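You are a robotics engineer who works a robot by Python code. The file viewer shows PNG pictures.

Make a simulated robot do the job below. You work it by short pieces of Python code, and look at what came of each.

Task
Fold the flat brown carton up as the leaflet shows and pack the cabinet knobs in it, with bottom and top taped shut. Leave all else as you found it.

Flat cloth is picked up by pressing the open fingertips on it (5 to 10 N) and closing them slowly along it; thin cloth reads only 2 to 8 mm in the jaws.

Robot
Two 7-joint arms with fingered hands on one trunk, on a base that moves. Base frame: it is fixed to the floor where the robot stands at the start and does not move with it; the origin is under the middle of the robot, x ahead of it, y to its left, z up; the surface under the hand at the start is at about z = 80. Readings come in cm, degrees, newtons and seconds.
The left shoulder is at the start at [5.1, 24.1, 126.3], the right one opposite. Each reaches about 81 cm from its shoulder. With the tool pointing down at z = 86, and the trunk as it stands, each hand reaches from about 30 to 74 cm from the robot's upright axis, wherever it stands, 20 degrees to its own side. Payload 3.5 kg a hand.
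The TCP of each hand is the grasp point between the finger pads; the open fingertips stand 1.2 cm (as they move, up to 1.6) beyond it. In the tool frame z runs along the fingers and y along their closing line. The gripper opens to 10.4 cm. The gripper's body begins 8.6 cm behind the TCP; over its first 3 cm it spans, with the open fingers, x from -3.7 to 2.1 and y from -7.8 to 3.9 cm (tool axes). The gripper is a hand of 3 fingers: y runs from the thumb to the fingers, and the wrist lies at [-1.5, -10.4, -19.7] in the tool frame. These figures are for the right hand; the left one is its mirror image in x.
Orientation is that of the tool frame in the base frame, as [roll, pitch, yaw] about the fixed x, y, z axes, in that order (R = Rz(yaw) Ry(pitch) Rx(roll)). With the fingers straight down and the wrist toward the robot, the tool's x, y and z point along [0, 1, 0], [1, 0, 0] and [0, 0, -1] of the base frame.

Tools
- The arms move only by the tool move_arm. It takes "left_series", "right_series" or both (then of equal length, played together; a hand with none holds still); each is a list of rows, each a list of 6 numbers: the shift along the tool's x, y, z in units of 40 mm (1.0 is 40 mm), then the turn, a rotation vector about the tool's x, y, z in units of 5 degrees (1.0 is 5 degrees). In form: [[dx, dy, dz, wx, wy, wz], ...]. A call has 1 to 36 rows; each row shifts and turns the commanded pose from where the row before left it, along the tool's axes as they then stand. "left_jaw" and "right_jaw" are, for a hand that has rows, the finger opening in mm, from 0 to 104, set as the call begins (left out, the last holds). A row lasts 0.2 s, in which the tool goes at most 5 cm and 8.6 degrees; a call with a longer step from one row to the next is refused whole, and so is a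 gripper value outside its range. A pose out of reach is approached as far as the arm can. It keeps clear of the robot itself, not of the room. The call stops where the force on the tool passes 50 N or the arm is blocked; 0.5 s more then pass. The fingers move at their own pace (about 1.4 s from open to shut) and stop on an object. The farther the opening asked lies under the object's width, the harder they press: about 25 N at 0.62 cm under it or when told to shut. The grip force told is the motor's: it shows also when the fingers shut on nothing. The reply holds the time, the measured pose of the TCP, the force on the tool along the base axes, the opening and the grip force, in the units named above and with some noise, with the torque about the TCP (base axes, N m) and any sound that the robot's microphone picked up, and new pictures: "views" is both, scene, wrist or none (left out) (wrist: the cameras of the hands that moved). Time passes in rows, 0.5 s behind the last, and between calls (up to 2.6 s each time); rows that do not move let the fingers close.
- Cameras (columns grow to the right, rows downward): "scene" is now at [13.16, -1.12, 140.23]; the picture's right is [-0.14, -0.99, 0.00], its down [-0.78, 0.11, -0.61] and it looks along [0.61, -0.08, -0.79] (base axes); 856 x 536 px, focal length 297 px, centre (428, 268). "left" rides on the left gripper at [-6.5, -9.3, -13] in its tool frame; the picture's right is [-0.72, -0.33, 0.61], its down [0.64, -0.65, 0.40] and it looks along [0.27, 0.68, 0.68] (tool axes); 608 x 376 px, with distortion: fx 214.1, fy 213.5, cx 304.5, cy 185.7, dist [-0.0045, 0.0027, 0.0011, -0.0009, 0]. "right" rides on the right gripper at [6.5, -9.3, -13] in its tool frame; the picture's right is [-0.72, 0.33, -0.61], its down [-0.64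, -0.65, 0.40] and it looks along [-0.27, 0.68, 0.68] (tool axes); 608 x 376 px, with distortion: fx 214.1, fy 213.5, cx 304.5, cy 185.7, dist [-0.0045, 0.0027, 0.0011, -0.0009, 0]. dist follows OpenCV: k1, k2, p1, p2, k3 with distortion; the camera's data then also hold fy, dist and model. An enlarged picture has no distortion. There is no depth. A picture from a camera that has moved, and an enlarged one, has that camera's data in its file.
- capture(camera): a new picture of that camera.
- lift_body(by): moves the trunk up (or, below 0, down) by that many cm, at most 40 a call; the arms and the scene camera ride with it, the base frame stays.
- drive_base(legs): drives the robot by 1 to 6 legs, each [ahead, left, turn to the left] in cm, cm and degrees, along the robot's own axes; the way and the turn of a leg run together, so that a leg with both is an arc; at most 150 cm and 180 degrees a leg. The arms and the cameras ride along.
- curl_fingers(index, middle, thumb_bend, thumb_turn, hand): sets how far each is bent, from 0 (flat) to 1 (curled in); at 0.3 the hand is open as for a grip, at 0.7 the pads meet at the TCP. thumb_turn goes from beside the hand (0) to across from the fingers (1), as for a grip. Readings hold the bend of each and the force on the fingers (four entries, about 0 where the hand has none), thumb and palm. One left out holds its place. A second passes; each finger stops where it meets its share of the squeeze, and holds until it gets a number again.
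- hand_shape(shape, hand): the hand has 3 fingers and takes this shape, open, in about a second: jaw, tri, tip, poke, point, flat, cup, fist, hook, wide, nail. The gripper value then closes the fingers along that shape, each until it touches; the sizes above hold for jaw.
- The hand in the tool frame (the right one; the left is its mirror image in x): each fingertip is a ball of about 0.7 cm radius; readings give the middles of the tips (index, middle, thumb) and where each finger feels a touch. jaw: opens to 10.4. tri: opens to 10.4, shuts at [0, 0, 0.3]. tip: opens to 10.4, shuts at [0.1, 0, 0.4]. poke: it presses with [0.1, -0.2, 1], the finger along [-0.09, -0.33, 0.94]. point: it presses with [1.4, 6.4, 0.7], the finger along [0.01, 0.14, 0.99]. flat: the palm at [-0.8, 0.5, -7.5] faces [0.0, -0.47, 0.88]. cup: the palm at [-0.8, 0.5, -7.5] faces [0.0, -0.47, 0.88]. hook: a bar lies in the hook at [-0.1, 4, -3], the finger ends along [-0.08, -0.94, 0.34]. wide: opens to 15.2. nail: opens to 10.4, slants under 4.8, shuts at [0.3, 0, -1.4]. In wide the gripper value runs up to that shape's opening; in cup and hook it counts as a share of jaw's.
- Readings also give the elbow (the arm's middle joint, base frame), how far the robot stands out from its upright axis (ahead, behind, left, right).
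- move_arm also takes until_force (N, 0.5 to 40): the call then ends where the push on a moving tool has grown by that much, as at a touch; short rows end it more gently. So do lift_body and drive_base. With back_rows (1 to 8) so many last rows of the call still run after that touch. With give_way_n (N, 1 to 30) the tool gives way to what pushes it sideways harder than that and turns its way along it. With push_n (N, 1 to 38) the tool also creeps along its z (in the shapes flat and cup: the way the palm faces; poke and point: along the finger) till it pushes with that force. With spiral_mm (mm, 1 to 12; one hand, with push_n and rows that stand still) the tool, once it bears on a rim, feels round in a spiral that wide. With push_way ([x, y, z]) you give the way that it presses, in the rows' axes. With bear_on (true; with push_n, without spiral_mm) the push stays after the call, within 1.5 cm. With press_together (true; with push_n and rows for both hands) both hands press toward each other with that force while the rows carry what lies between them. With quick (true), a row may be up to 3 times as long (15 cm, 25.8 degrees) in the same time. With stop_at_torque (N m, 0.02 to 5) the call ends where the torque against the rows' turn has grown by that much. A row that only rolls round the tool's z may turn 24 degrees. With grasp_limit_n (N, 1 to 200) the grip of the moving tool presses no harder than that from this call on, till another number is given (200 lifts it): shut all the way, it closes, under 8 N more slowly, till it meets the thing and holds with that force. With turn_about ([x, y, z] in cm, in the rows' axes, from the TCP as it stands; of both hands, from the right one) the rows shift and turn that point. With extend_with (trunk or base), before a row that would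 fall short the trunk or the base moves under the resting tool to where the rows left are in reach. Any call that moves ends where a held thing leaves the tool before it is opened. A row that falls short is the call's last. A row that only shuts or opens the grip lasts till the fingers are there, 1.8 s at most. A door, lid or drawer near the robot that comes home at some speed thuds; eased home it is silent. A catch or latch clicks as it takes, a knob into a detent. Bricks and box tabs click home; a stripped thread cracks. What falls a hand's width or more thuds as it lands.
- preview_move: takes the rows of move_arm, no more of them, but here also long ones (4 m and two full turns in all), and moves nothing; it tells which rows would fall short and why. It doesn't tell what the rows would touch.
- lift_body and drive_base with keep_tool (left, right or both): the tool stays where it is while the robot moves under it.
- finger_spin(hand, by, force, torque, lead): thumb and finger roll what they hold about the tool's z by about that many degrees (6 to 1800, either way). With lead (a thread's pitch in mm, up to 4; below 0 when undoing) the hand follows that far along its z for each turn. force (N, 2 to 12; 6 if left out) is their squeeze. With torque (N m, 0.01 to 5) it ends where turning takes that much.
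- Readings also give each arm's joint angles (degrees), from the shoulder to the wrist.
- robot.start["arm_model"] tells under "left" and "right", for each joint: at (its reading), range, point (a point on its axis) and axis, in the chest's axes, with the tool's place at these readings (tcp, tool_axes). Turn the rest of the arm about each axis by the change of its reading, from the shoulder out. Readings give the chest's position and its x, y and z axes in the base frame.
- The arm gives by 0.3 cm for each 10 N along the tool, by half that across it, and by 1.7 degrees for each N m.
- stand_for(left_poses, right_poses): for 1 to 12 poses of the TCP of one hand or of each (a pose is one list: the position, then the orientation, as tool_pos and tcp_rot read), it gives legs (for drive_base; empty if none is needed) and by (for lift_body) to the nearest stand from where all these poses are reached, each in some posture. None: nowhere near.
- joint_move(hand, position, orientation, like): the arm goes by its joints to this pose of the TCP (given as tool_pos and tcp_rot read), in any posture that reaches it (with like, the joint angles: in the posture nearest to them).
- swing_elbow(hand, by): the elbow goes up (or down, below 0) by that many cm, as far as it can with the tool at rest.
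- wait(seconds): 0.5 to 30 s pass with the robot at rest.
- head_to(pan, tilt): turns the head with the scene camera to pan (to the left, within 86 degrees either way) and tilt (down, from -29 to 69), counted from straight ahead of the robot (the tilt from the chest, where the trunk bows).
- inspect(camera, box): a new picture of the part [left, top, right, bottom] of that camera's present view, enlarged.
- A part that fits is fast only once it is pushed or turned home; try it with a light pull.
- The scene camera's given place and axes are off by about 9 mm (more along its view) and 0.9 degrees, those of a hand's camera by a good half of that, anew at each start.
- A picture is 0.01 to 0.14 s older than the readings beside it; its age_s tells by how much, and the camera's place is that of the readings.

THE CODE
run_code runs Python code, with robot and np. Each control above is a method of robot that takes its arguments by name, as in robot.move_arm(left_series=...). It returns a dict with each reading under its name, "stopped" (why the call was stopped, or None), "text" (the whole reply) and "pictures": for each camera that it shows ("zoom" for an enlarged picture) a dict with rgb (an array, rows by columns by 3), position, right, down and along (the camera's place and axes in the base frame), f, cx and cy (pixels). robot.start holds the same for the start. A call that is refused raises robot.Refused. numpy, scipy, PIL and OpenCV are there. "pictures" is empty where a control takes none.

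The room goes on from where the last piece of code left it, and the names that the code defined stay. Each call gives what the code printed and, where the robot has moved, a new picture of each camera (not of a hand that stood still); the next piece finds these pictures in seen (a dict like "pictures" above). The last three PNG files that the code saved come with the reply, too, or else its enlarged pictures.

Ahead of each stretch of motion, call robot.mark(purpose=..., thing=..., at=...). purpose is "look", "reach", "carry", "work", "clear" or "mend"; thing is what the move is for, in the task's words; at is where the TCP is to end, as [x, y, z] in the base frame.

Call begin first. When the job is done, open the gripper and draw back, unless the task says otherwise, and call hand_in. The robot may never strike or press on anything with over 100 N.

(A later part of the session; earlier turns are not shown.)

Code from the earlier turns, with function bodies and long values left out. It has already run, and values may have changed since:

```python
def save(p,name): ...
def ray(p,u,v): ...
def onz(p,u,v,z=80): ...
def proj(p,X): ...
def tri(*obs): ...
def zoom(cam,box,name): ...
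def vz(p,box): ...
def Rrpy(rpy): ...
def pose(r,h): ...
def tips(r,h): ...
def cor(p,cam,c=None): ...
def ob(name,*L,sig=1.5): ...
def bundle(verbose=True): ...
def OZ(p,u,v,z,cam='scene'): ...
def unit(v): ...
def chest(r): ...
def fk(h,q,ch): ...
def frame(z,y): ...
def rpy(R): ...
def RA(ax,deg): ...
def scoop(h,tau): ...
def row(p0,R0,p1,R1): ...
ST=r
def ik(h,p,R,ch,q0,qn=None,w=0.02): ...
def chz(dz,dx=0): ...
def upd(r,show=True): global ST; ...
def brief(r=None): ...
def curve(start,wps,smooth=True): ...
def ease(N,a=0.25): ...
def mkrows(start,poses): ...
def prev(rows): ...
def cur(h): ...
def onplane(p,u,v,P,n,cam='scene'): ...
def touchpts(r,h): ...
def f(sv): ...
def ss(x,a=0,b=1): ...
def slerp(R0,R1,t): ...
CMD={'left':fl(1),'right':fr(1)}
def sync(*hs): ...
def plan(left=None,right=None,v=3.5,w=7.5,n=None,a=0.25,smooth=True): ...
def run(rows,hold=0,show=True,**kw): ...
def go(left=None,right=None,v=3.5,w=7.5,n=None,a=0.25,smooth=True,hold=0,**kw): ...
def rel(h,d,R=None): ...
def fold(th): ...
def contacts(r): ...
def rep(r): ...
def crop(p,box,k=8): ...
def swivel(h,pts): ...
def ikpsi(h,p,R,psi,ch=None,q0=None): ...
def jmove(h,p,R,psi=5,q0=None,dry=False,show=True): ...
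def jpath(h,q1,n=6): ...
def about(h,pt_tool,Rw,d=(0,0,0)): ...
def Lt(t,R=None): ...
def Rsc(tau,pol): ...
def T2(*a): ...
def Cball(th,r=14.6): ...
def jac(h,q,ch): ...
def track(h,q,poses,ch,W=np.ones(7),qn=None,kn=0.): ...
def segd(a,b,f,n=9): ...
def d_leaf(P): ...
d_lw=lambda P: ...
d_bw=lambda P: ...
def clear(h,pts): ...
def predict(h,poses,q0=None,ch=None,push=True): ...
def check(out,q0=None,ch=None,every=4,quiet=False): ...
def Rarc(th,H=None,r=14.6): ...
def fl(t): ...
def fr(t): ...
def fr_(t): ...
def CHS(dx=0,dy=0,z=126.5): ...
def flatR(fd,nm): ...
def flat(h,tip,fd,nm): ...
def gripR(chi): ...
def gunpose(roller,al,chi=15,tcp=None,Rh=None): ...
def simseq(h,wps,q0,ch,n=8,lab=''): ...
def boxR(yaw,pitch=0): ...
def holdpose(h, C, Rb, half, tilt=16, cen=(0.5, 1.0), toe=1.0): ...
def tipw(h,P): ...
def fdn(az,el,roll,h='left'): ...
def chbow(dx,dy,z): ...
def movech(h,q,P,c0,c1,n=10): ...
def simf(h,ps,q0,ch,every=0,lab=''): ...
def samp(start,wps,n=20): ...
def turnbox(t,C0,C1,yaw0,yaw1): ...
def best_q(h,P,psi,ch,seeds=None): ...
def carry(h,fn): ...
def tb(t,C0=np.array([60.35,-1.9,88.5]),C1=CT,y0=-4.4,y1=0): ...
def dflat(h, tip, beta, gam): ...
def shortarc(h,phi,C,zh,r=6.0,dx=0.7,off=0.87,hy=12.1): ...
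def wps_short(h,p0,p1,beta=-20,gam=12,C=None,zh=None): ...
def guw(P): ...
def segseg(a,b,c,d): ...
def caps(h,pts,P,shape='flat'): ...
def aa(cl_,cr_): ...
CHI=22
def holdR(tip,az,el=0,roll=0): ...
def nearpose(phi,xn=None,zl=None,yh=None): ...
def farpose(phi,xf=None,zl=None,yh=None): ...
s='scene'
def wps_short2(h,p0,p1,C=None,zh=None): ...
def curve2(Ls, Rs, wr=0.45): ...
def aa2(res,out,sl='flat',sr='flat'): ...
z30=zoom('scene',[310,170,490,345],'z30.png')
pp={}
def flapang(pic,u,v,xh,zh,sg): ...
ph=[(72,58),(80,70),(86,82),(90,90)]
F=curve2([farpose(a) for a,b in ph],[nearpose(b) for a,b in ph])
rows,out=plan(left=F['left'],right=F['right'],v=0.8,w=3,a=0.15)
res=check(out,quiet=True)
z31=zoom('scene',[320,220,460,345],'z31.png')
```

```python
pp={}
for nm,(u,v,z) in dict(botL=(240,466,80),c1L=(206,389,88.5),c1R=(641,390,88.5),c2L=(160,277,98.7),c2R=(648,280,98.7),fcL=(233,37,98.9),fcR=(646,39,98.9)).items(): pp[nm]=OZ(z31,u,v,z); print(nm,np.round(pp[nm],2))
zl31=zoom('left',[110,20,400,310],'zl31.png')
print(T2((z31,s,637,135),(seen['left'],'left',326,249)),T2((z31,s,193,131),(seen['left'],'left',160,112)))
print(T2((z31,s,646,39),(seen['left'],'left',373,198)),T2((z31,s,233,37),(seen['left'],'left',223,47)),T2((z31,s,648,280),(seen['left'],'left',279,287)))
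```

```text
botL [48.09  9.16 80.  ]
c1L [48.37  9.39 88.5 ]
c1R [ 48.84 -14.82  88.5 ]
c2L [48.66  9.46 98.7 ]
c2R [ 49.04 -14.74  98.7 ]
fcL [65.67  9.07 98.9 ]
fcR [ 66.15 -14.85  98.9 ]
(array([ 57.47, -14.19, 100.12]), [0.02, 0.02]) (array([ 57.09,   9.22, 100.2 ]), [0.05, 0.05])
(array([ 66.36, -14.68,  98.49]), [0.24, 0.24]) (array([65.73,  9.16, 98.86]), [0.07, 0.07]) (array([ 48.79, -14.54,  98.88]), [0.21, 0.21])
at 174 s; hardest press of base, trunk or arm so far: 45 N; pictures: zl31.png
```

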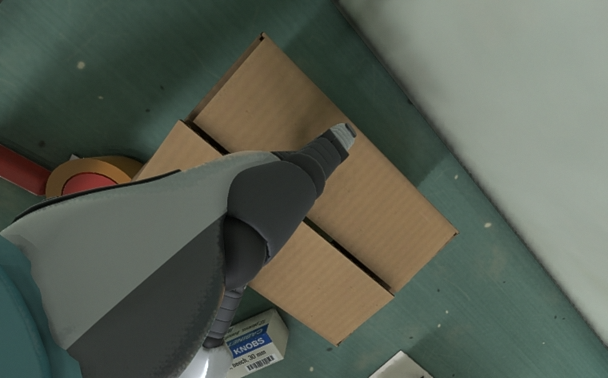

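```python
Ls=[rel('left',[0,0,-0.75]),rel('left',[0,0,-0.8]),rel('left',[0,0,-0.8])]
Rs=[holdR([55.3,0.2,99.5],20,7),holdR([58.0,2.0,99.35],19,4.5),holdR([59.9,3.1,99.1],18,2.8)]
F=curve2(Ls,Rs); rows,out=plan(left=F['left'],right=F['right'],v=1.0,w=3,a=0.2); print(len(rows['left'])); res=check(out,quiet=True); print(aa2(res,out))
robot.mark(purpose='work',thing='carton: hold both long bottom flaps down',at=[float(x) for x in out['right'][-1][0]])
r=run(rows,until_force=15)
print(tips(ST,'left')[1],tips(ST,'right'))
z32=zoom('scene',[320,220,460,345],'z32.png')
```

```text
9
left min clearance {'lwall': 15.6, 'leaf': 42.6, 'bwall': 15.7, 'bench': 33.0} max err 0.0 0.0
right min clearance {'lwall': 38.2, 'leaf': 11.5, 'bwall': 36.1, 'bench': 19.9} max err 0.0 0.0
arm-arm 12.7
(1.1, 'fing', 'fing')
t 177.6 stopped: None
  L [60.1, -6.71, 108.04] [-118.5, 10.5, 180.0] F [-0.5, -1.0, 11.8] M [0.68, 0.0, 0.07] gap 9.59 grip 0.1 ff [0.1, 11.6, 0.0, 0.0, 0.1, 0.1] 
     q [56.7, 9.8, -32.5, 64.0, 51.1, -88.7, 115.3] elb [30.31, 15.36, 119.28]
  R [51.21, 1.22, 93.02] [153.7, 0.0, 108.2] F [-0.1, 0.5, 4.9] M [0.11, -0.35, 0.03] gap 0.0 grip 0.1 ff [2.2, 2.1, 0.0, 0.0, 0.1, 0.1] 
     q [38.5, -5.3, -74.4, 67.0, -26.7, -51.5, 75.1] elb [22.68, -30.22, 111.29]
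  chest [2.33, -11.95, 134.96] [0.9992, 0.0016, -0.0402] out [64.9, 24.0, 34.8, 29.9] base [0.87, -12.29, -0.0]
  >> left_touch: [-, [1.52, 11.42, -1.92], -]
  >> right_touch: [[1.21, 8.95, -2.37], [-1.05, 10.24, -1.35], -]
  >> left joints allow a turn about the tool's z of: [80.0, -30.0]
  >> right joints allow a turn about the tool's z of: [10.0, -80.0]
  >> hardest press of base, trunk or arm so far: 45 N
  >> stops so far: 1
[60.58  0.04 99.61] [[58.01  4.75 99.41]
 [59.77  2.78 99.26]
 [52.77  5.92 99.82]]
at 178 s; hardest press of base, trunk or arm so far: 45 N; pictures: scene, right, left, z32.png
```

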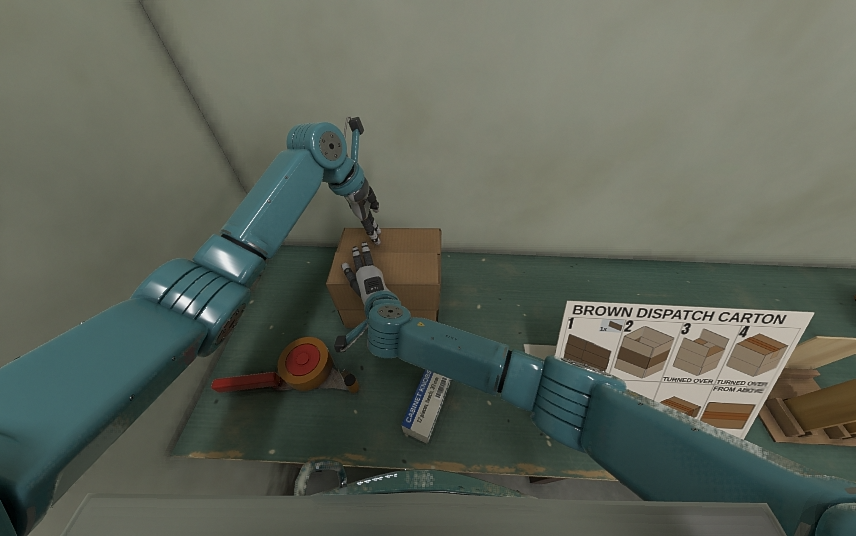

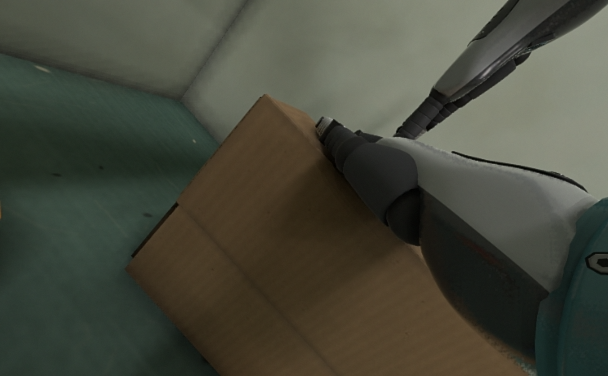

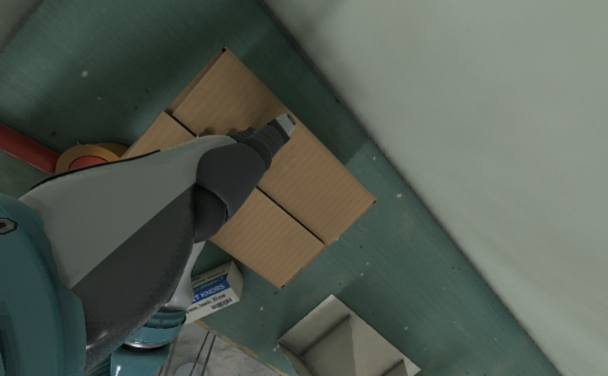

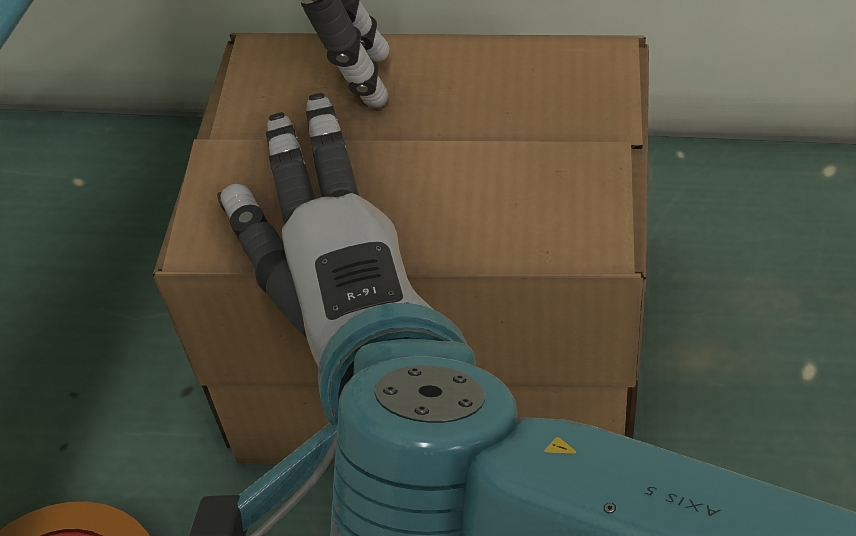

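```python
def ydown(yaw,tilt=0,taz=0):
    # tool z down, tool y at azimuth yaw; then lean the fingers by tilt toward azimuth taz
    R=frame([0,0,-1],[np.cos(np.radians(yaw)),np.sin(np.radians(yaw)),0])
    ax=np.array([np.sin(np.radians(taz)),-np.cos(np.radians(taz)),0]); return RA(ax,tilt)@R
GROLL=np.array([37.52,15.65,83.0]); RGRIP=gripR(CHI); print(np.round(RGRIP[:,1],2),np.degrees(np.arctan2(RGRIP[1,1],RGRIP[0,1])))
print(ydown(0,20,0)[:,2])
L1=[rel('left',[0,1,3]),(np.array([57,3,114.]),ydown(70,40,-60)),(np.array([50,11,112.]),ydown(25,25,-20))]
L2=[(np.array([45,16,106.]),ydown(-25,18,0)),(np.array([40.5,17,98.]),ydown(-75,13,0)),(np.array([37.9,15.9,91.]),ydown(-105,5,-15)),(np.array([37.52,15.65,88.5]),RGRIP)]
q=simf('left',samp(CMD['left'],L1,16),ST['left_joint angles'],chest(ST),4)
ps=samp(L1[-1],L2,20); q=simf('left',ps,q,chest(ST),4)
PRh=CMD['right']; ptsR=fk('right',np.array(ST['right_joint angles']),chest(ST))[2]; cR=caps('right',ptsR,PRh)
pr=predict('left',samp(CMD['left'],L1,16)+ps)
print([ (round(float(aa(caps('left',x[3],P,'flat' if i<16 else 'jaw'),cR)[0]),1)) for i,(x,P) in enumerate(zip(pr,samp(CMD['left'],L1,16)+ps))])
print([np.round(tipw('left',P),1).tolist() for P in samp(CMD['left'],L1,8)])
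```

```text
[-0.32 -0.95  0.  ] -108.73114704370086
[ 0.34  0.   -0.94]
     l [ 59.2  -1.5 113. ] [ 59  20 -39  83  47 -95 122] psi 42 elb [ 29.8  20.7 120.9] wr [ 51.1   6.6 132.3]
     l [ 56.5   3.8 114. ] [ 57  30 -47 104  34 -99 122] psi 53 elb [ 27.6  25.5 121. ] wr [ 44.1   6.1 132.5]
     l [ 53.6   7.9 113.7] [ 56  42 -54 118  27 -95 109] psi 63 elb [ 24.5  30.6 122.1] wr [ 38.8   8.1 130.5]
     l [ 50.  11. 112.] [ 52  55 -63 130  13 -85  97] psi 74 elb [ 20.   35.2 123.2] wr [ 32.8  10.5 126.3] {'lwal': -2.4} 
     l [ 47.2  14.4 109. ] [ 50  71 -68 131  15 -56  76] psi 87 elb [ 14.   39.8 127.5] wr [ 30.9  17.7 123.9]
     l [ 44.5  16.2 105.3] [ 52  79 -76 126  27 -32  44] psi 97 elb [ 11.3  41.2 129.9] wr [ 30.7  22.8 121.6]
     l [ 41.9  16.9 100.9] [ 65  78 -92 115  82 -21 -30] psi 103 elb [ 12.1  41.1 130.8] wr [ 32.9  26.7 118.9]
     l [39.5 16.8 95.7] [ 62  70 -92 102 114 -37 -81] psi 104 elb [ 15.3  39.6 128.5] wr [ 36.8  27.6 115.1]
     l [37.5 15.6 88.5] [  60   54  -94   80  118  -57 -102] psi 103 elb [ 21.2  34.7 123.8] wr [ 42.3  25.1 108.2] {'lwal': -8.1} 
[1.7, 2.5, 3.9, 5.6, 7.5, 9.3, 11.0, 12.3, 13.6, 14.7, 15.6, 16.5, 16.6, 16.4, 14.7, 12.9, 9.4, 10.1, 10.3, 10.8, 10.3, 9.4, 8.6, 7.8, 7.1, 6.7, 6.4, 6.4, 6.6, 6.3, 5.3, 4.6, 4.3, 4.6, 5.6, 6.6]
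[[61.1, 2.9, 103.5], [61.0, 7.1, 106.6], [60.4, 10.9, 109.2], [60.0, 13.8, 111.3], [60.0, 15.6, 113.1], [59.7, 16.7, 114.8], [59.0, 17.2, 116.0], [57.8, 17.0, 116.6]]
at 178 s; hardest press of base, trunk or arm so far: 45 N; pictures: none, as the robot has not moved
```

```python
Pl=rel('left',[-0.5,2.5,4.5]); q1=predict('left',samp(CMD['left'],[Pl],4))[-1][0]
WIDE=np.array([[0,8.6,-1.3],[0,-8.4,-1.3]])
for zt_,tl in ((91,8),(93,12)):
  PG=(np.array([37.2,16.2,zt_]),ydown(-108.7,tl,-18))
  for psi in (15,25):
    qg,e,ea,pts=ikpsi('left',*PG,psi,None,[15,19,8,88,55,-110,-105]); print(zt_,psi,np.round(qg),round(e,2),round(ea,2))
    for t in np.linspace(0,1,9):
        a,B,pts,_=fk('left',q1+(qg-q1)*t,chest(ST)); 
        if psi==25: print('   tcp',np.round(a,1),'f',np.round(a+B@WIDE[0],1),'th',np.round(a+B@WIDE[1],1),'cam',np.round(a+B@[-6.5,-9.3,-13],1),'elb',np.round(pts[3],1),'aa %.1f'%aa(caps('left',pts,(a,B),'jaw'),cR)[0])
```

```text
91 15 [  13.   15.   11.   91.   52. -112. -110.] 0.0 0.0
91 25 [  12.   22.    4.   91.   60. -106. -106.] 0.0 0.0
   tcp [ 59.8  -4.1 111.9] f [ 61.   1. 105.] th [ 58.4  -6.8 119.9] cam [ 63.7   3.3 127.1] elb [ 30.4  18.4 120.8] aa 5.8
   tcp [ 56.   -3.2 109.3] f [ 60.2   0.9 102.8] th [ 52.5  -5.  116.8] cam [ 60.2   2.2 125.1] elb [ 28.7  19.  118.4] aa 3.4
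   tcp [ 52.3  -1.4 106.5] f [ 58.7   0.5 101. ] th [ 47.1  -1.4 113.3] cam [ 55.4   2.6 123. ] elb [ 26.8  19.7 116.1] aa 1.1
   tcp [ 48.7   1.1 103.7] f [56.3  0.3 99.5] th [ 42.7   3.4 109.3] cam [ 49.9   4.5 120.6] elb [ 24.7  20.3 114.1] aa -1.3
   tcp [ 45.6   4.2 100.7] f [53.   0.4 98.3] th [ 39.8   8.7 105. ] cam [ 44.5   7.9 117.6] elb [ 22.4  21.  112.3] aa -3.1
   tcp [42.9  7.5 97.8] f [48.9  1.2 97. ] th [ 38.4  14.  100.8] cam [ 39.8  12.5 114. ] elb [ 19.9  21.6 110.7] aa -2.5
   tcp [40.7 10.7 95.1] f [44.2  2.7 95.6] th [38.2 18.6 97. ] cam [ 36.   17.6 110.2] elb [ 17.3  22.3 109.5] aa 1.7
   tcp [38.9 13.7 92.8] f [39.2  5.1 94.1] th [38.9 22.1 94.1] cam [ 33.6  22.9 106.4] elb [ 14.5  22.9 108.5] aa 3.3
   tcp [37.2 16.2 91. ] f [34.3  8.1 92.3] th [39.7 24.2 92.3] cam [ 32.4  27.6 103. ] elb [ 11.7  23.6 107.8] aa 5.9
93 15 [  11.   15.   13.   96.   54. -113. -109.] 0.0 0.0
93 25 [  10.   22.    7.   96.   62. -107. -105.] 0.0 0.0
   tcp [ 59.8  -4.1 111.9] f [ 61.   1. 105.] th [ 58.4  -6.8 119.9] cam [ 63.7   3.3 127.1] elb [ 30.4  18.4 120.8] aa 5.8
   tcp [ 55.9  -3.4 109.5] f [ 60.1   0.7 103.1] th [ 52.3  -5.1 117.1] cam [ 60.    2.2 125.4] elb [ 28.7  19.1 118.3] aa 3.7
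   tcp [ 52.1  -1.6 107. ] f [ 58.6   0.2 101.6] th [ 46.8  -1.5 113.7] cam [ 55.    2.6 123.5] elb [ 26.7  19.8 115.9] aa 1.7
   tcp [ 48.5   0.9 104.4] f [ 56.1  -0.1 100.4] th [ 42.4   3.3 109.9] cam [ 49.4   4.7 121.2] elb [ 24.4  20.5 113.8] aa -0.9
   tcp [ 45.3   4.  101.7] f [52.8  0.1 99.5] th [ 39.5   8.7 105.7] cam [ 43.9   8.2 118.3] elb [ 22.   21.2 112. ] aa -3.6
   tcp [42.7  7.3 98.9] f [48.7  1.  98.5] th [ 38.1  13.9 101.6] cam [ 39.   12.8 114.9] elb [ 19.3  21.9 110.5] aa -2.3
   tcp [40.6 10.6 96.4] f [44.   2.6 97.4] th [38.  18.5 98. ] cam [ 35.2  17.9 111.1] elb [ 16.5  22.6 109.2] aa 1.7
   tcp [38.8 13.6 94.4] f [39.1  5.  95.9] th [38.7 22.  95.5] cam [ 32.8  23.1 107.4] elb [ 13.6  23.3 108.3] aa 2.3
   tcp [37.2 16.2 93. ] f [34.2  8.1 94.3] th [39.6 24.2 94.3] cam [ 31.6  27.9 104.4] elb [ 10.6  23.9 107.7] aa 4.9
at 178 s; hardest press of base, trunk or arm so far: 45 N; pictures: none, as the robot has not moved
```

```python
def jcheck(h,qa,qb,cO,shape='jaw',n=12,verbose=False):
    m=(99,); wl=99
    for t in np.linspace(0,1,n+1):
        a,B,pts,_=fk(h,qa+(qb-qa)*t,chest(ST)); d_=aa(caps(h,pts,(a,B),shape),cO); m=min(m,d_); wl=min(wl,min(clear(h,pts).values()))
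        if verbose: print('   tcp',np.round(a,1),'f',np.round(a+B@WIDE[0],1),'th',np.round(a+B@WIDE[1],1),'cam',np.round(a+B@[-6.5,-9.3,-13],1),'elb',np.round(pts[3],1),'aa %.1f'%d_[0])
    return round(float(m[0]),1),m[1:],round(float(wl),1)
for d1 in ([0,4,6],[0,8,6],[1,11,5]):
  Pl=rel('left',d1); pr=predict('left',samp(CMD['left'],[rel('left',[0,0.5,2.5]),Pl],6)); q1=pr[-1][0]; print(d1,'elb',np.round(pr[-1][3][3],1))
  for zt_,yy,tl,yaw in ((95,18,14,-108.7),(99,18,20,-108.7),(99,18,20,-90)):
    PG=(np.array([38,yy,zt_]),ydown(yaw,tl,-18))
    qg,e,ea,pts=ikpsi('left',*PG,22,None,[15,19,8,88,55,-110,-105]); print('  ',zt_,yy,yaw,np.round(qg),round(e,2),jcheck('left',q1,qg,cR))
```

```text
[0, 4, 6] elb [ 30.8  19.2 122. ]
   95 18 -108.7 [  11.   22.   11.   96.   62. -111. -107.] 0.0 (-2.5, ('fing2', 'palm'), 3.7)
   99 18 -108.7 [  10.   23.   15.  104.   67. -111. -105.] 0.0 (-0.5, ('fing2', 'palm'), 3.1)
   99 18 -90 [   4.   21.   20.  108.   69. -102.  -92.] 0.0 (-0.4, ('fing2', 'palm'), 2.3)
[0, 8, 6] elb [ 30.1  21.3 122. ]
   95 18 -108.7 [  11.   22.   11.   96.   62. -111. -107.] 0.0 (-0.9, ('fing2', 'thumb'), 3.7)
   99 18 -108.7 [  10.   23.   15.  104.   67. -111. -105.] 0.0 (0.3, ('fing2', 'palm'), 3.1)
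   99 18 -90 [   4.   21.   20.  108.   69. -102.  -92.] 0.0 (0.4, ('fing2', 'palm'), 2.3)
[1, 11, 5] elb [ 30.1  22.  122.5]
   95 18 -108.7 [  11.   22.   11.   96.   62. -111. -107.] 0.0 (-1.3, ('fing2', 'thumb'), 3.7)
   99 18 -108.7 [  10.   23.   15.  104.   67. -111. -105.] 0.0 (0.7, ('fing2', 'palm'), 3.1)
   99 18 -90 [   4.   21.   20.  108.   69. -102.  -92.] 0.0 (0.6, ('fing2', 'palm'), 2.3)
at 178 s; hardest press of base, trunk or arm so far: 45 N; pictures: none, as the robot has not moved
```

```python
Pl=rel('left',[0,7,5.5]); pr=predict('left',samp(CMD['left'],[rel('left',[0,0.5,2.5]),Pl],6)); q1=pr[-1][0]
for pos,yaw,tl,psi in (([44,19,104],-40,10,10),([44,19,104],-70,15,12),([46,20,104],-90,22,15),([48,20,102],-95,25,18),([43,18,106],-100,25,18)):
    PG=(np.array(pos,float),ydown(yaw,tl,-10))
    qg,e,ea,pts=ikpsi('left',*PG,psi,None,[15,19,8,100,45,-100,-60]); print(pos,yaw,np.round(qg),round(e,2),'elb',np.round(pts[3],1),jcheck('left',q1,qg,cR))
    ps=samp(PG,[(np.array([38.5,16.6,93.]),ydown(-104,9,-15)),(np.array([37.52,15.65,88.5]),RGRIP),(np.array([37.52,15.65,84.3]),RGRIP)],16)
    simf('left',ps,qg,chest(ST),0); pr=predict('left',ps,qg); print('    aa',min(round(float(aa(caps('left',x[3],P,'jaw'),cR)[0]),1) for x,P in zip(pr,ps)),'max elb y',max(x[3][3][1] for x in pr).round(1))
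```

```text
[44, 19, 104] -40 [ 11.  14.  22. 116.  46. -95. -44.] 0.0 elb [ 11.4  20.3 106.6] (4.6, ('fing2', 'thumb'), 5.3)
     l [37.5 15.6 84.3] [  18   22   -7   71   58  -99 -109] psi 30 elb [ 14.8  23.2 108.7] wr [ 42.3  25.1 104. ] {'lwal': 3.4} 
    aa 4.7 max elb y 25.0
[44, 19, 104] -70 [  17.   18.   21.  106.   59. -103.  -71.] 0.0 elb [ 13.9  22.5 108.1] (4.6, ('fing2', 'palm'), 2.4)
     l [37.5 15.6 84.3] [  18   20   -3   71   55 -100 -110] psi 26 elb [ 14.8  22.3 108.4] wr [ 42.3  25.1 104. ] {'lwal': 2.5} 
    aa 4.7 max elb y 23.8
[46, 20, 104] -90 [  22.   22.   17.   97.   64. -106.  -92.] 0.0 elb [ 16.2  24.4 109.9] (4.5, ('fing2', 'thumb'), 0.8)
     l [37.5 15.6 84.3] [  18   19   -2   71   54 -101 -111] psi 25 elb [ 14.8  22.  108.3] wr [ 42.3  25.1 104. ] {'lwal': 1.2} 
    aa 4.8 max elb y 24.3
[48, 20, 102] -95 [  24.   24.   13.   90.   65. -101. -101.] 0.0 elb [ 16.8  25.  110.5] (2.8, ('fing2', 'thumb'), 0.7)
     l [37.5 15.6 84.3] [  18   20   -4   71   55 -100 -110] psi 26 elb [ 14.8  22.5 108.4] wr [ 42.3  25.1 104. ] {'lwal': 1.2} 
    aa 4.8 max elb y 24.9
[43, 18, 106] -100 [  19.   24.   15.  107.   68. -110.  -93.] 0.0 elb [ 14.7  25.  109.5] (4.3, ('fing2', 'palm'), 3.1)
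     l [37.5 15.6 84.3] [  18   20   -3   71   55 -101 -110] psi 26 elb [ 14.8  22.3 108.4] wr [ 42.3  25.1 104. ] {'lwal': 3.3} 
    aa 4.5 max elb y 24.9
at 178 s; hardest press of base, trunk or arm so far: 45 N; pictures: none, as the robot has not moved
```

```python
robot.mark(purpose='reach',thing='tape gun: grip it by its roll',at=[37.5,15.65,84.3])
Rh=holdR([59.9,3.1,98.75],18,2.0)
F=curve2([rel('left',[0,0.5,2.5]),rel('left',[0,7,6])],[Rh,Rh]); rows,out=plan(left=F['left'],right=F['right'],v=2.5,w=5)
r=run(rows)
r=robot.hand_shape(shape='wide',hand='left'); upd(r); sync('left')
PG=(np.array([44,17,104.]),ydown(-55,12,-10))
qg,e,ea,pts=ikpsi('left',*PG,12,None,[15,19,8,100,45,-100,-60]); ptsR=fk('right',np.array(ST['right_joint angles']),chest(ST))[2]; cR=caps('right',ptsR,pose(ST,'right'))
jc=jcheck('left',np.array(ST['left_joint angles']),qg,cR); print(np.round(qg),jc); print(ST['left_fingertips'],ST['left_bend'])
```

```text
t 180.0 stopped: None
  L [60.36, 0.61, 113.36] [-117.4, 10.0, -179.7] F [0.7, 0.0, -1.2] M [-0.02, 0.01, -0.01] gap 9.59 grip 0.0 ff [0.1, 0.1, 0.0, 0.0, 0.0, 0.0] 
     q [59.9, 17.1, -26.8, 67.0, 56.5, -97.1, 112.0] elb [30.46, 20.1, 121.48]
  R [51.43, 1.43, 93.0] [152.5, -0.3, 108.2] F [-1.2, -0.6, 9.5] M [0.24, -0.42, 0.04] gap 9.58 grip 0.0 ff [0.7, 4.9, 0.0, 0.1, 3.5, 0.0] 
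     q [40.4, -4.9, -78.2, 66.1, -27.2, -51.6, 80.0] elb [23.47, -30.55, 111.76]
  chest [2.29, -12.1, 134.94] [0.9992, 0.0016, -0.0408] out [65.2, 24.0, 38.6, 29.8] base [0.87, -12.29, -0.0]
  >> right_touch: [[1.16, 8.98, -2.15], [-1.04, 10.24, -1.32], [3.51, 3.46, -5.14]]
  >> left joints allow a turn about the tool's z of: [150.0, -30.0]
  >> right joints allow a turn about the tool's z of: [20.0, -110.0]
  >> hardest press of base, trunk or arm so far: 45 N
  >> stops so far: 1
t 181.0 stopped: None
  L [60.35, 0.59, 113.37] [-117.5, 10.1, -179.9] F [0.5, -0.3, -0.6] M [0.01, -0.03, 0.01] gap 12.8 grip 0.0 ff [0.1, 0.0, 0.0, 0.0, 0.0, 0.0] 
     q [59.9, 17.1, -26.8, 67.1, 56.5, -97.1, 112.0] elb [30.14, 19.69, 121.16]
  R [51.39, 1.44, 92.95] [152.5, -0.3, 108.2] F [-1.7, -0.8, 8.2] M [0.29, -0.31, 0.01] gap 0.0 grip 0.1 ff [2.2, 0.7, 0.1, 0.0, 5.4, 0.1] 
     q [40.4, -5.0, -78.3, 66.1, -27.2, -51.6, 80.0] elb [23.09, -30.48, 111.81]
  chest [2.29, -12.09, 134.94] [0.9992, 0.0016, -0.0408] out [64.6, 24.0, 38.6, 29.8] base [0.87, -12.29, -0.0]
  >> right_touch: [[1.17, 9.29, -2.07], [-1.09, 10.32, -1.64], [3.27, 3.36, -5.28]]
  >> hardest press of base, trunk or arm so far: 45 N
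  >> stops so far: 1
[ 13.  16.  19. 113.  53. -98. -55.] (3.8, ('fing2', 'thumb'), 5.6)
[[-0.61, 8.22, -1.48], [1.05, 8.39, -1.32], [-1.18, -7.38, -0.82]] [0.14, 0.15, 0.02, 0.76]
at 181 s; hardest press of base, trunk or arm so far: 45 N; pictures: scene, left
```

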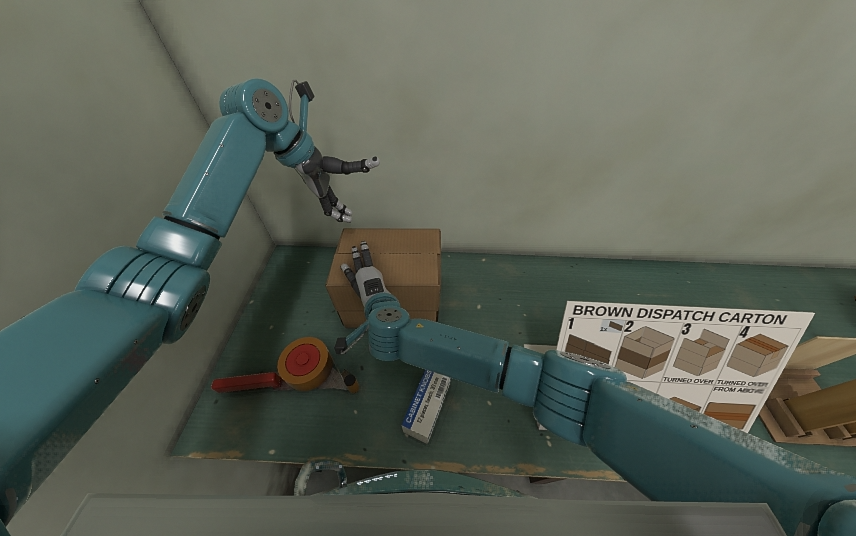

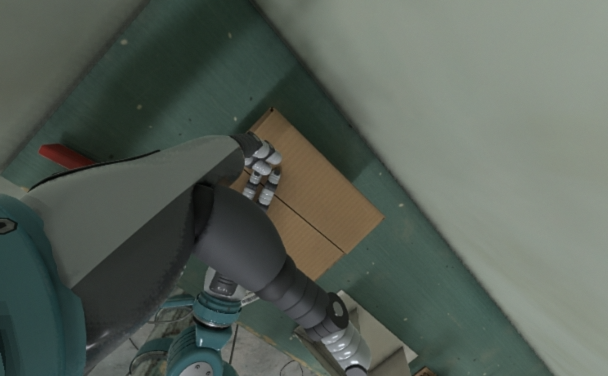

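```python
r=robot.joint_move(hand='left',position=[float(x) for x in PG[0]],orientation=[float(x) for x in rpy(PG[1])],like=[float(x) for x in qg]); upd(r); sync('left')
rows,out=plan(left=[(np.array([38.5,16.3,94.]),ydown(-102,7,-15)),(np.array([37.52,15.65,87.8]),RGRIP)],v=2.5,w=7); res=check(out,quiet=True)
ptsR=fk('right',np.array(ST['right_joint angles']),chest(ST))[2]; cR=caps('right',ptsR,pose(ST,'right'))
m=min(float(aa(caps('left',x[3],P,'jaw'),cR)[0]) for x,P in zip(res['left'],out['left'])); ey=max(x[3][3][1] for x in res['left']); print('aa',m,'elb y',ey)
if m>2.5 and ey<27.5 and not r['stopped']:
    r=run(rows,left_jaw=128)
    print(ST['left_fingertips'],ST['left_bend'],tips(ST,'left'))
    z33=zoom('scene',[200,290,380,410],'z33.png')
```

```text
t 184.8 stopped: None
  L [43.92, 16.91, 103.96] [171.2, -8.5, 35.8] F [0.6, -0.9, -0.7] M [0.0, 0.02, 0.02] gap 15.21 grip 0.0 ff [0.0, 0.0, 0.1, 0.1, 0.1, 0.0] 
     q [12.2, 18.2, 16.9, 113.1, 54.6, -95.0, -53.2] elb [11.94, 22.24, 107.32]
  R [51.32, 1.59, 92.73] [152.7, -0.2, 108.4] F [-2.1, 0.3, 8.6] M [0.32, -0.32, 0.04] gap 9.59 grip 0.0 ff [2.1, 1.2, 0.0, 0.1, 6.5, 0.1] 
     q [41.4, -4.8, -79.7, 66.2, -26.1, -52.1, 80.8] elb [23.83, -30.43, 112.0]
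  chest [2.28, -12.07, 134.93] [0.9992, 0.0017, -0.0408] out [59.9, 24.0, 44.2, 29.8] base [0.87, -12.29, -0.0]
  >> right_touch: [[1.22, 9.09, -2.18], [-1.2, 10.38, -1.34], [3.14, 3.2, -5.46]]
  >> hardest press of base, trunk or arm so far: 45 N
  >> stops so far: 1
left min clearance {'lwall': 4.5, 'leaf': 55.2, 'bwall': 29.8, 'bench': 21.3} max err 0.0 0.0
aa 4.004937807421617 elb y 25.552219402560333
t 187.9 stopped: None
  L [37.63, 15.89, 87.82] [-179.7, 0.3, -18.9] F [1.1, 1.2, 0.1] M [-0.04, 0.0, -0.02] gap 12.85 grip 0.0 ff [0.1, 0.0, 0.0, 0.1, 0.0, 0.0] 
     q [19.0, 28.6, -12.5, 77.9, 66.6, -98.7, -101.2] elb [14.94, 25.99, 110.13]
  R [51.34, 1.55, 92.86] [152.8, 0.1, 108.4] F [-0.8, 0.7, 8.6] M [0.25, -0.39, 0.0] gap 0.0 grip 0.1 ff [0.0, 4.8, 0.0, 0.1, 4.1, 0.0] 
     q [41.4, -4.9, -79.7, 66.0, -26.2, -52.1, 80.7] elb [23.65, -30.44, 112.33]
  chest [2.28, -12.09, 134.98] [0.9992, 0.0016, -0.0406] out [59.8, 24.0, 44.6, 29.8] base [0.87, -12.29, -0.0]
  >> right_touch: [-, [-1.14, 10.46, -1.39], [3.39, 3.32, -5.09]]
  >> left joints allow a turn about the tool's z of: [110.0, -100.0]
  >> hardest press of base, trunk or arm so far: 45 N
  >> stops so far: 1
[[-0.62, 7.0, -0.48], [1.1, 7.15, -0.3], [0.05, -7.05, -0.47]] [0.24, 0.24, 0.0, 1.0] [[34.78  9.47 88.27]
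 [36.36  8.77 88.08]
 [39.96 22.54 88.33]]
at 188 s; hardest press of base, trunk or arm so far: 45 N; pictures: scene, left, z33.png
```

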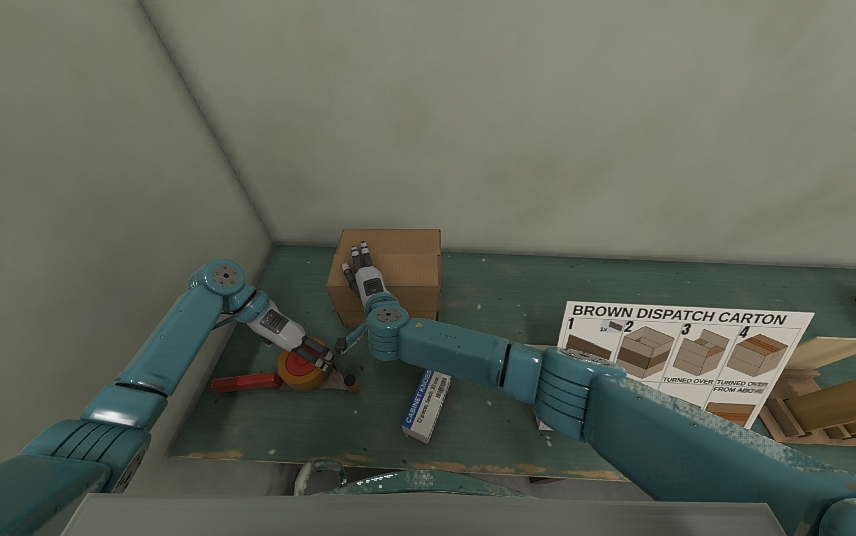

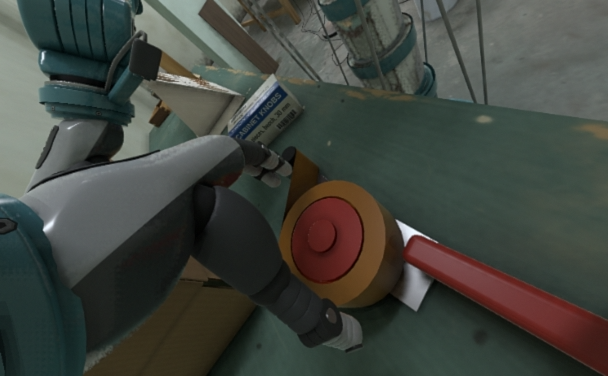

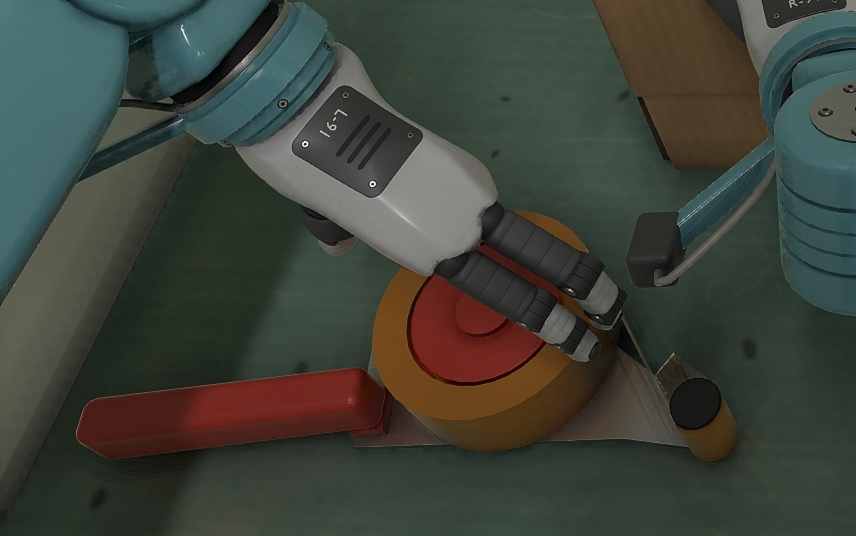

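```python
zl33=zoom('left',[230,130,450,370],'zl33.png')
print(OZ(seen['left'],321,235,85.9,'left'), OZ(z33,483,309,85.9))
print(T2((seen['left'],'left',321,235),(z33,s,483,309)))
```

```text
[37.66 15.43 85.9 ] [37.39 15.66 85.9 ]
(array([37.48, 15.59, 86.06]), [0.15, 0.15])
at 188 s; hardest press of base, trunk or arm so far: 45 N; pictures: zl33.png
```

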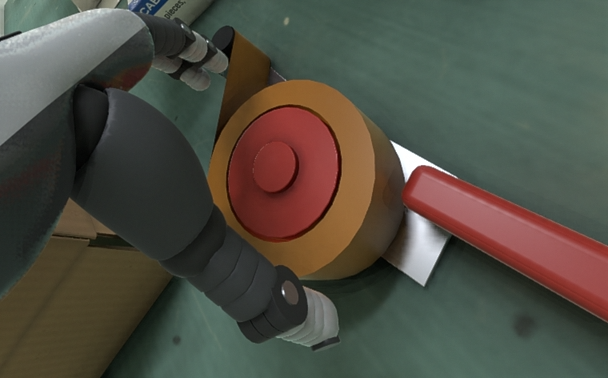

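```python
rows,out=plan(left=[rel('left',[-0.22,-0.2,-3.6])],v=1.0)
r=run(rows,until_force=6,show=False); print(r['stopped'],r['left_tool_pos'],r['left_finger forces'])
if not r['stopped']:
    r=robot.move_arm(left_series=[[0]*6]*3,left_jaw=85); upd(r)
    print(ST['left_fingertips'],ST['left_bend'],tips(ST,'left')); touchpts(ST,'left')
    z34=zoom('scene',[200,290,380,410],'z34.png'); zl34=zoom('left',[200,80,450,376],'zl34.png')
```

```text
stopped in row 4 (left hand): the force on the tool changed by as much as was asked; the commanded pose now lies on the row's line, as far along as the tool got [37.41, 15.69, 85.78] [0.0, 2.2, 0.0, 0.0, 0.0, 0.0]
at 190 s; hardest press of base, trunk or arm so far: 45 N; pictures: scene, right, left
```

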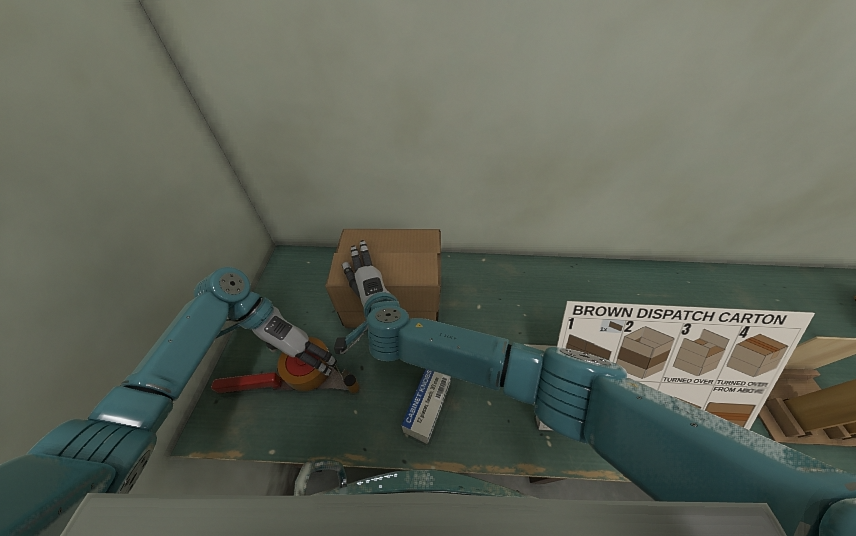

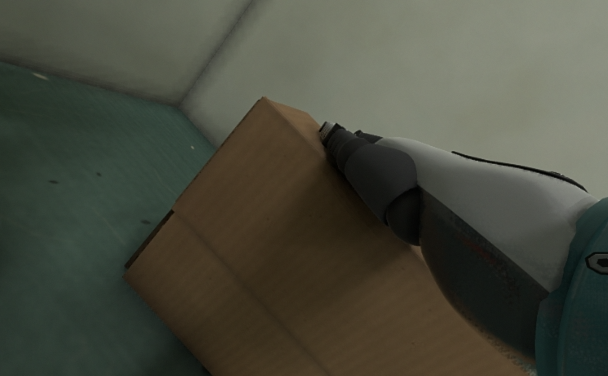

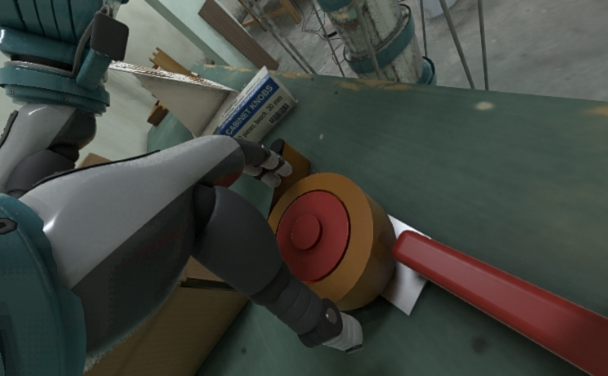

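```python
brief(); print(ST['left_fingertips']); T_=tips(ST,'left'); print(T_); touchpts(ST,'left')
for t_ in T_: print(guw(t_))
z34=zoom('scene',[290,335,370,400],'z34.png'); zl34=zoom('left',[230,120,340,220],'zl34.png')
```

```text
t 189.7 stopped: stopped in row 4 (left hand): the force on the tool changed by as much as was asked; the commanded pose now lies on the row's line, as far along as the tool got
  L [37.41, 15.69, 85.78] [179.8, 0.2, -18.7] F [-0.1, 0.8, 1.3] M [-0.14, 0.01, 0.02] gap 12.83 grip 0.0 ff [0.0, 2.2, 0.0, 0.0, 0.0, 0.0] 
     q [18.9, 27.7, -13.3, 73.8, 65.9, -96.0, -104.3] elb [14.94, 25.4, 109.73]
  R [51.27, 1.65, 93.23] [151.9, -0.3, 108.5] F [-1.5, 0.3, 4.9] M [0.21, -0.29, -0.03] gap 0.0 grip 0.1 ff [3.1, 0.5, 0.0, 0.0, 2.0, 0.1] 
     q [41.3, -4.8, -79.6, 66.3, -27.1, -51.9, 81.3] elb [23.34, -30.72, 112.07]
  chest [2.29, -12.08, 134.97] [0.9992, 0.0015, -0.0407] out [59.9, 24.0, 44.2, 29.8] base [0.87, -12.3, -0.0]
  >> left_touch: [-, [1.47, 7.36, 0.41], -]
  >> right_touch: [[1.19, 9.03, -2.33], [-1.1, 10.34, -1.48], [3.49, 5.49, -3.96]]
  >> left joints allow a turn about the tool's z of: [110.0, -100.0]
  >> hardest press of base, trunk or arm so far: 45 N
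  >> stops so far: 1
  >> stopped in row 4 (left hand): the force on the tool changed by as much as was asked; the commanded pose now lies on the row's line, as far along as the tool got
[[-0.62, 7.0, -0.48], [1.19, 7.06, -0.37], [-0.14, -7.22, -0.53]]
[[34.58  9.26 86.29]
 [36.28  8.62 86.17]
 [39.59 22.57 86.29]]
left touch [None, [1.47, 7.36, 0.41], None]
   world [36.44  8.25 85.39]
[4.8  1.79 6.29]
[4.07 3.45 6.17]
[17.81  7.56  6.29]
at 190 s; hardest press of base, trunk or arm so far: 45 N; pictures: z34.png, zl34.png
```

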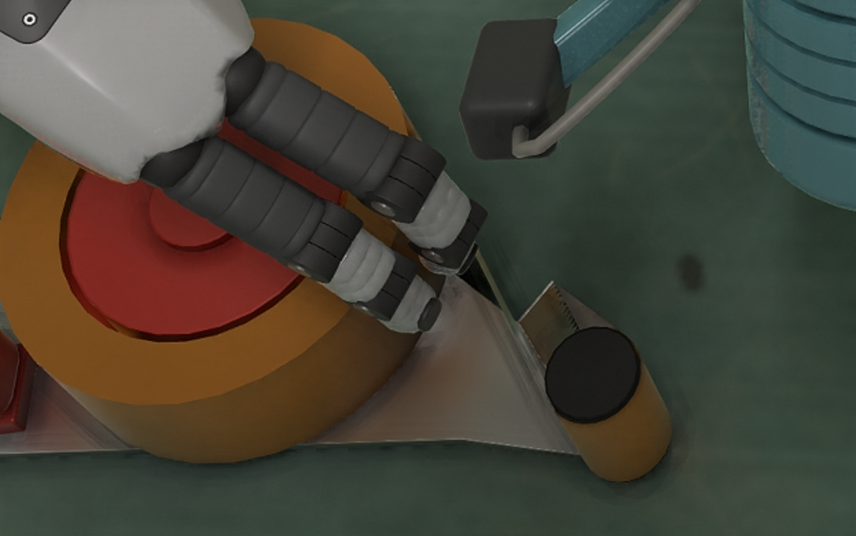

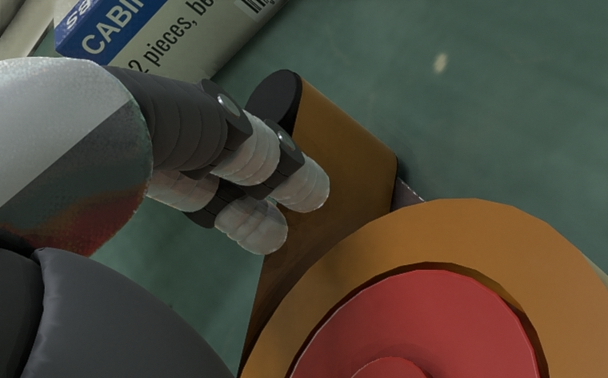

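```python
sync(); CHI=26; RGRIP=gripR(CHI)
Rh=rel('right',[0,0,-0.45])
F=curve2([(np.array([37.42,15.72,86.15]),slerp(CMD['left'][1],RGRIP,0.5)),(np.array([37.42,15.7,86.1]),RGRIP)],[rel('right',[0,0,-0.25]),Rh]); rows,out=plan(left=F['left'],right=F['right'],n=3,a=0)
robot.mark(purpose='reach',thing='tape gun: grip it by its roll',at=[37.4,15.7,84.3])
r=run(rows,left_jaw=119,show=False); T_=tips(ST,'left'); print([guw(t_).tolist() for t_ in T_],r['left_finger forces'],r['right_finger forces'])
mid=guw(T_[1]); dist=(mid[0]-(2.13+0.657*(mid[1]-1.46)))*0.836; print('off tape',dist,[np.hypot(*(guw(t_)[:2]-[11,5.05])).round(2) for t_ in T_])
if dist>1.0:
    rows,out=plan(left=[rel('left',[0,0,-1.8])],v=0.7)
    r=run(rows,until_force=6,show=False); print(r['stopped'],r['left_tool_pos'],r['left_finger forces'])
    if not r['stopped']:
        r=robot.move_arm(left_series=[[0]*6]*3,left_jaw=85); upd(r)
        print(ST['left_fingertips'],ST['left_bend'],tips(ST,'left')); touchpts(ST,'left')
        z34=zoom('scene',[200,290,380,410],'z34.png'); zl34=zoom('left',[200,80,450,376],'zl34.png')
```

```text
[[6.24, 1.9, 5.92], [5.04, 3.21, 6.05], [16.3, 7.54, 6.02]] [0.0, 0.0, 0.0, 0.0, 0.1, 0.0] [3.3, 1.2, 0.0, 0.0, 3.4, 0.0]
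off tape 1.4715690000000001 [np.float64(5.71), np.float64(6.24), np.float64(5.86)]
None [37.32, 15.74, 84.24] [0.0, 0.0, 0.0, 0.1, 0.0, 0.0]
t 193.3 stopped: None
  L [37.4, 15.79, 84.4] [-179.5, -0.2, -22.7] F [1.6, 2.7, 5.1] M [0.02, 0.06, -0.03] gap 9.87 grip 25.6 ff [17.8, 7.3, 0.1, 0.0, 28.7, 0.0] 
     q [20.5, 27.1, -15.6, 69.8, 64.8, -95.4, -109.4] elb [15.31, 24.91, 109.96]
  R [51.33, 1.74, 92.87] [151.9, -0.5, 108.5] F [-0.9, -0.9, 8.7] M [0.31, -0.29, 0.04] gap 9.6 grip 0.1 ff [2.1, 0.9, 0.0, 0.0, 5.3, 0.1] 
     q [44.4, -4.7, -84.9, 65.2, -24.9, -52.7, 86.3] elb [24.56, -30.63, 112.94]
  chest [2.35, -11.93, 135.11] [0.9992, 0.0016, -0.0404] out [59.9, 24.0, 43.8, 29.8] base [0.87, -12.29, -0.0]
  >> left_mean force: [0.41, 0.99, 2.42]
  >> left_touch: [[-0.6, 5.34, -1.1], [1.04, 5.43, 0.26], [-0.09, -5.18, -1.02]]
  >> right_mean force: [-0.48, -1.43, 7.98]
  >> right_touch: [[1.17, 9.05, -2.08], [-1.08, 10.29, -1.38], [3.16, 3.52, -5.15]]
  >> left joints allow a turn about the tool's z of: [100.0, -110.0]
  >> hardest press of base, trunk or arm so far: 45 N
  >> stops so far: 1
[[-0.59, 6.02, 0.2], [1.13, 5.92, 0.26], [0.14, -6.06, 0.16]] [0.3, 0.3, 0.34, 0.97] [[34.53 10.47 84.15]
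 [36.16  9.89 84.09]
 [39.87 21.33 84.29]]
left touch [[-0.6, 5.34, -1.1], [1.04, 5.43, 0.26], [-0.09, -5.18, -1.02]]
   world [34.78 11.09 85.45]
   world [36.27 10.38 84.1 ]
   world [39.31 20.6  85.46]
at 193 s; hardest press of base, trunk or arm so far: 45 N; pictures: scene, right, left, z34.png, zl34.png
```

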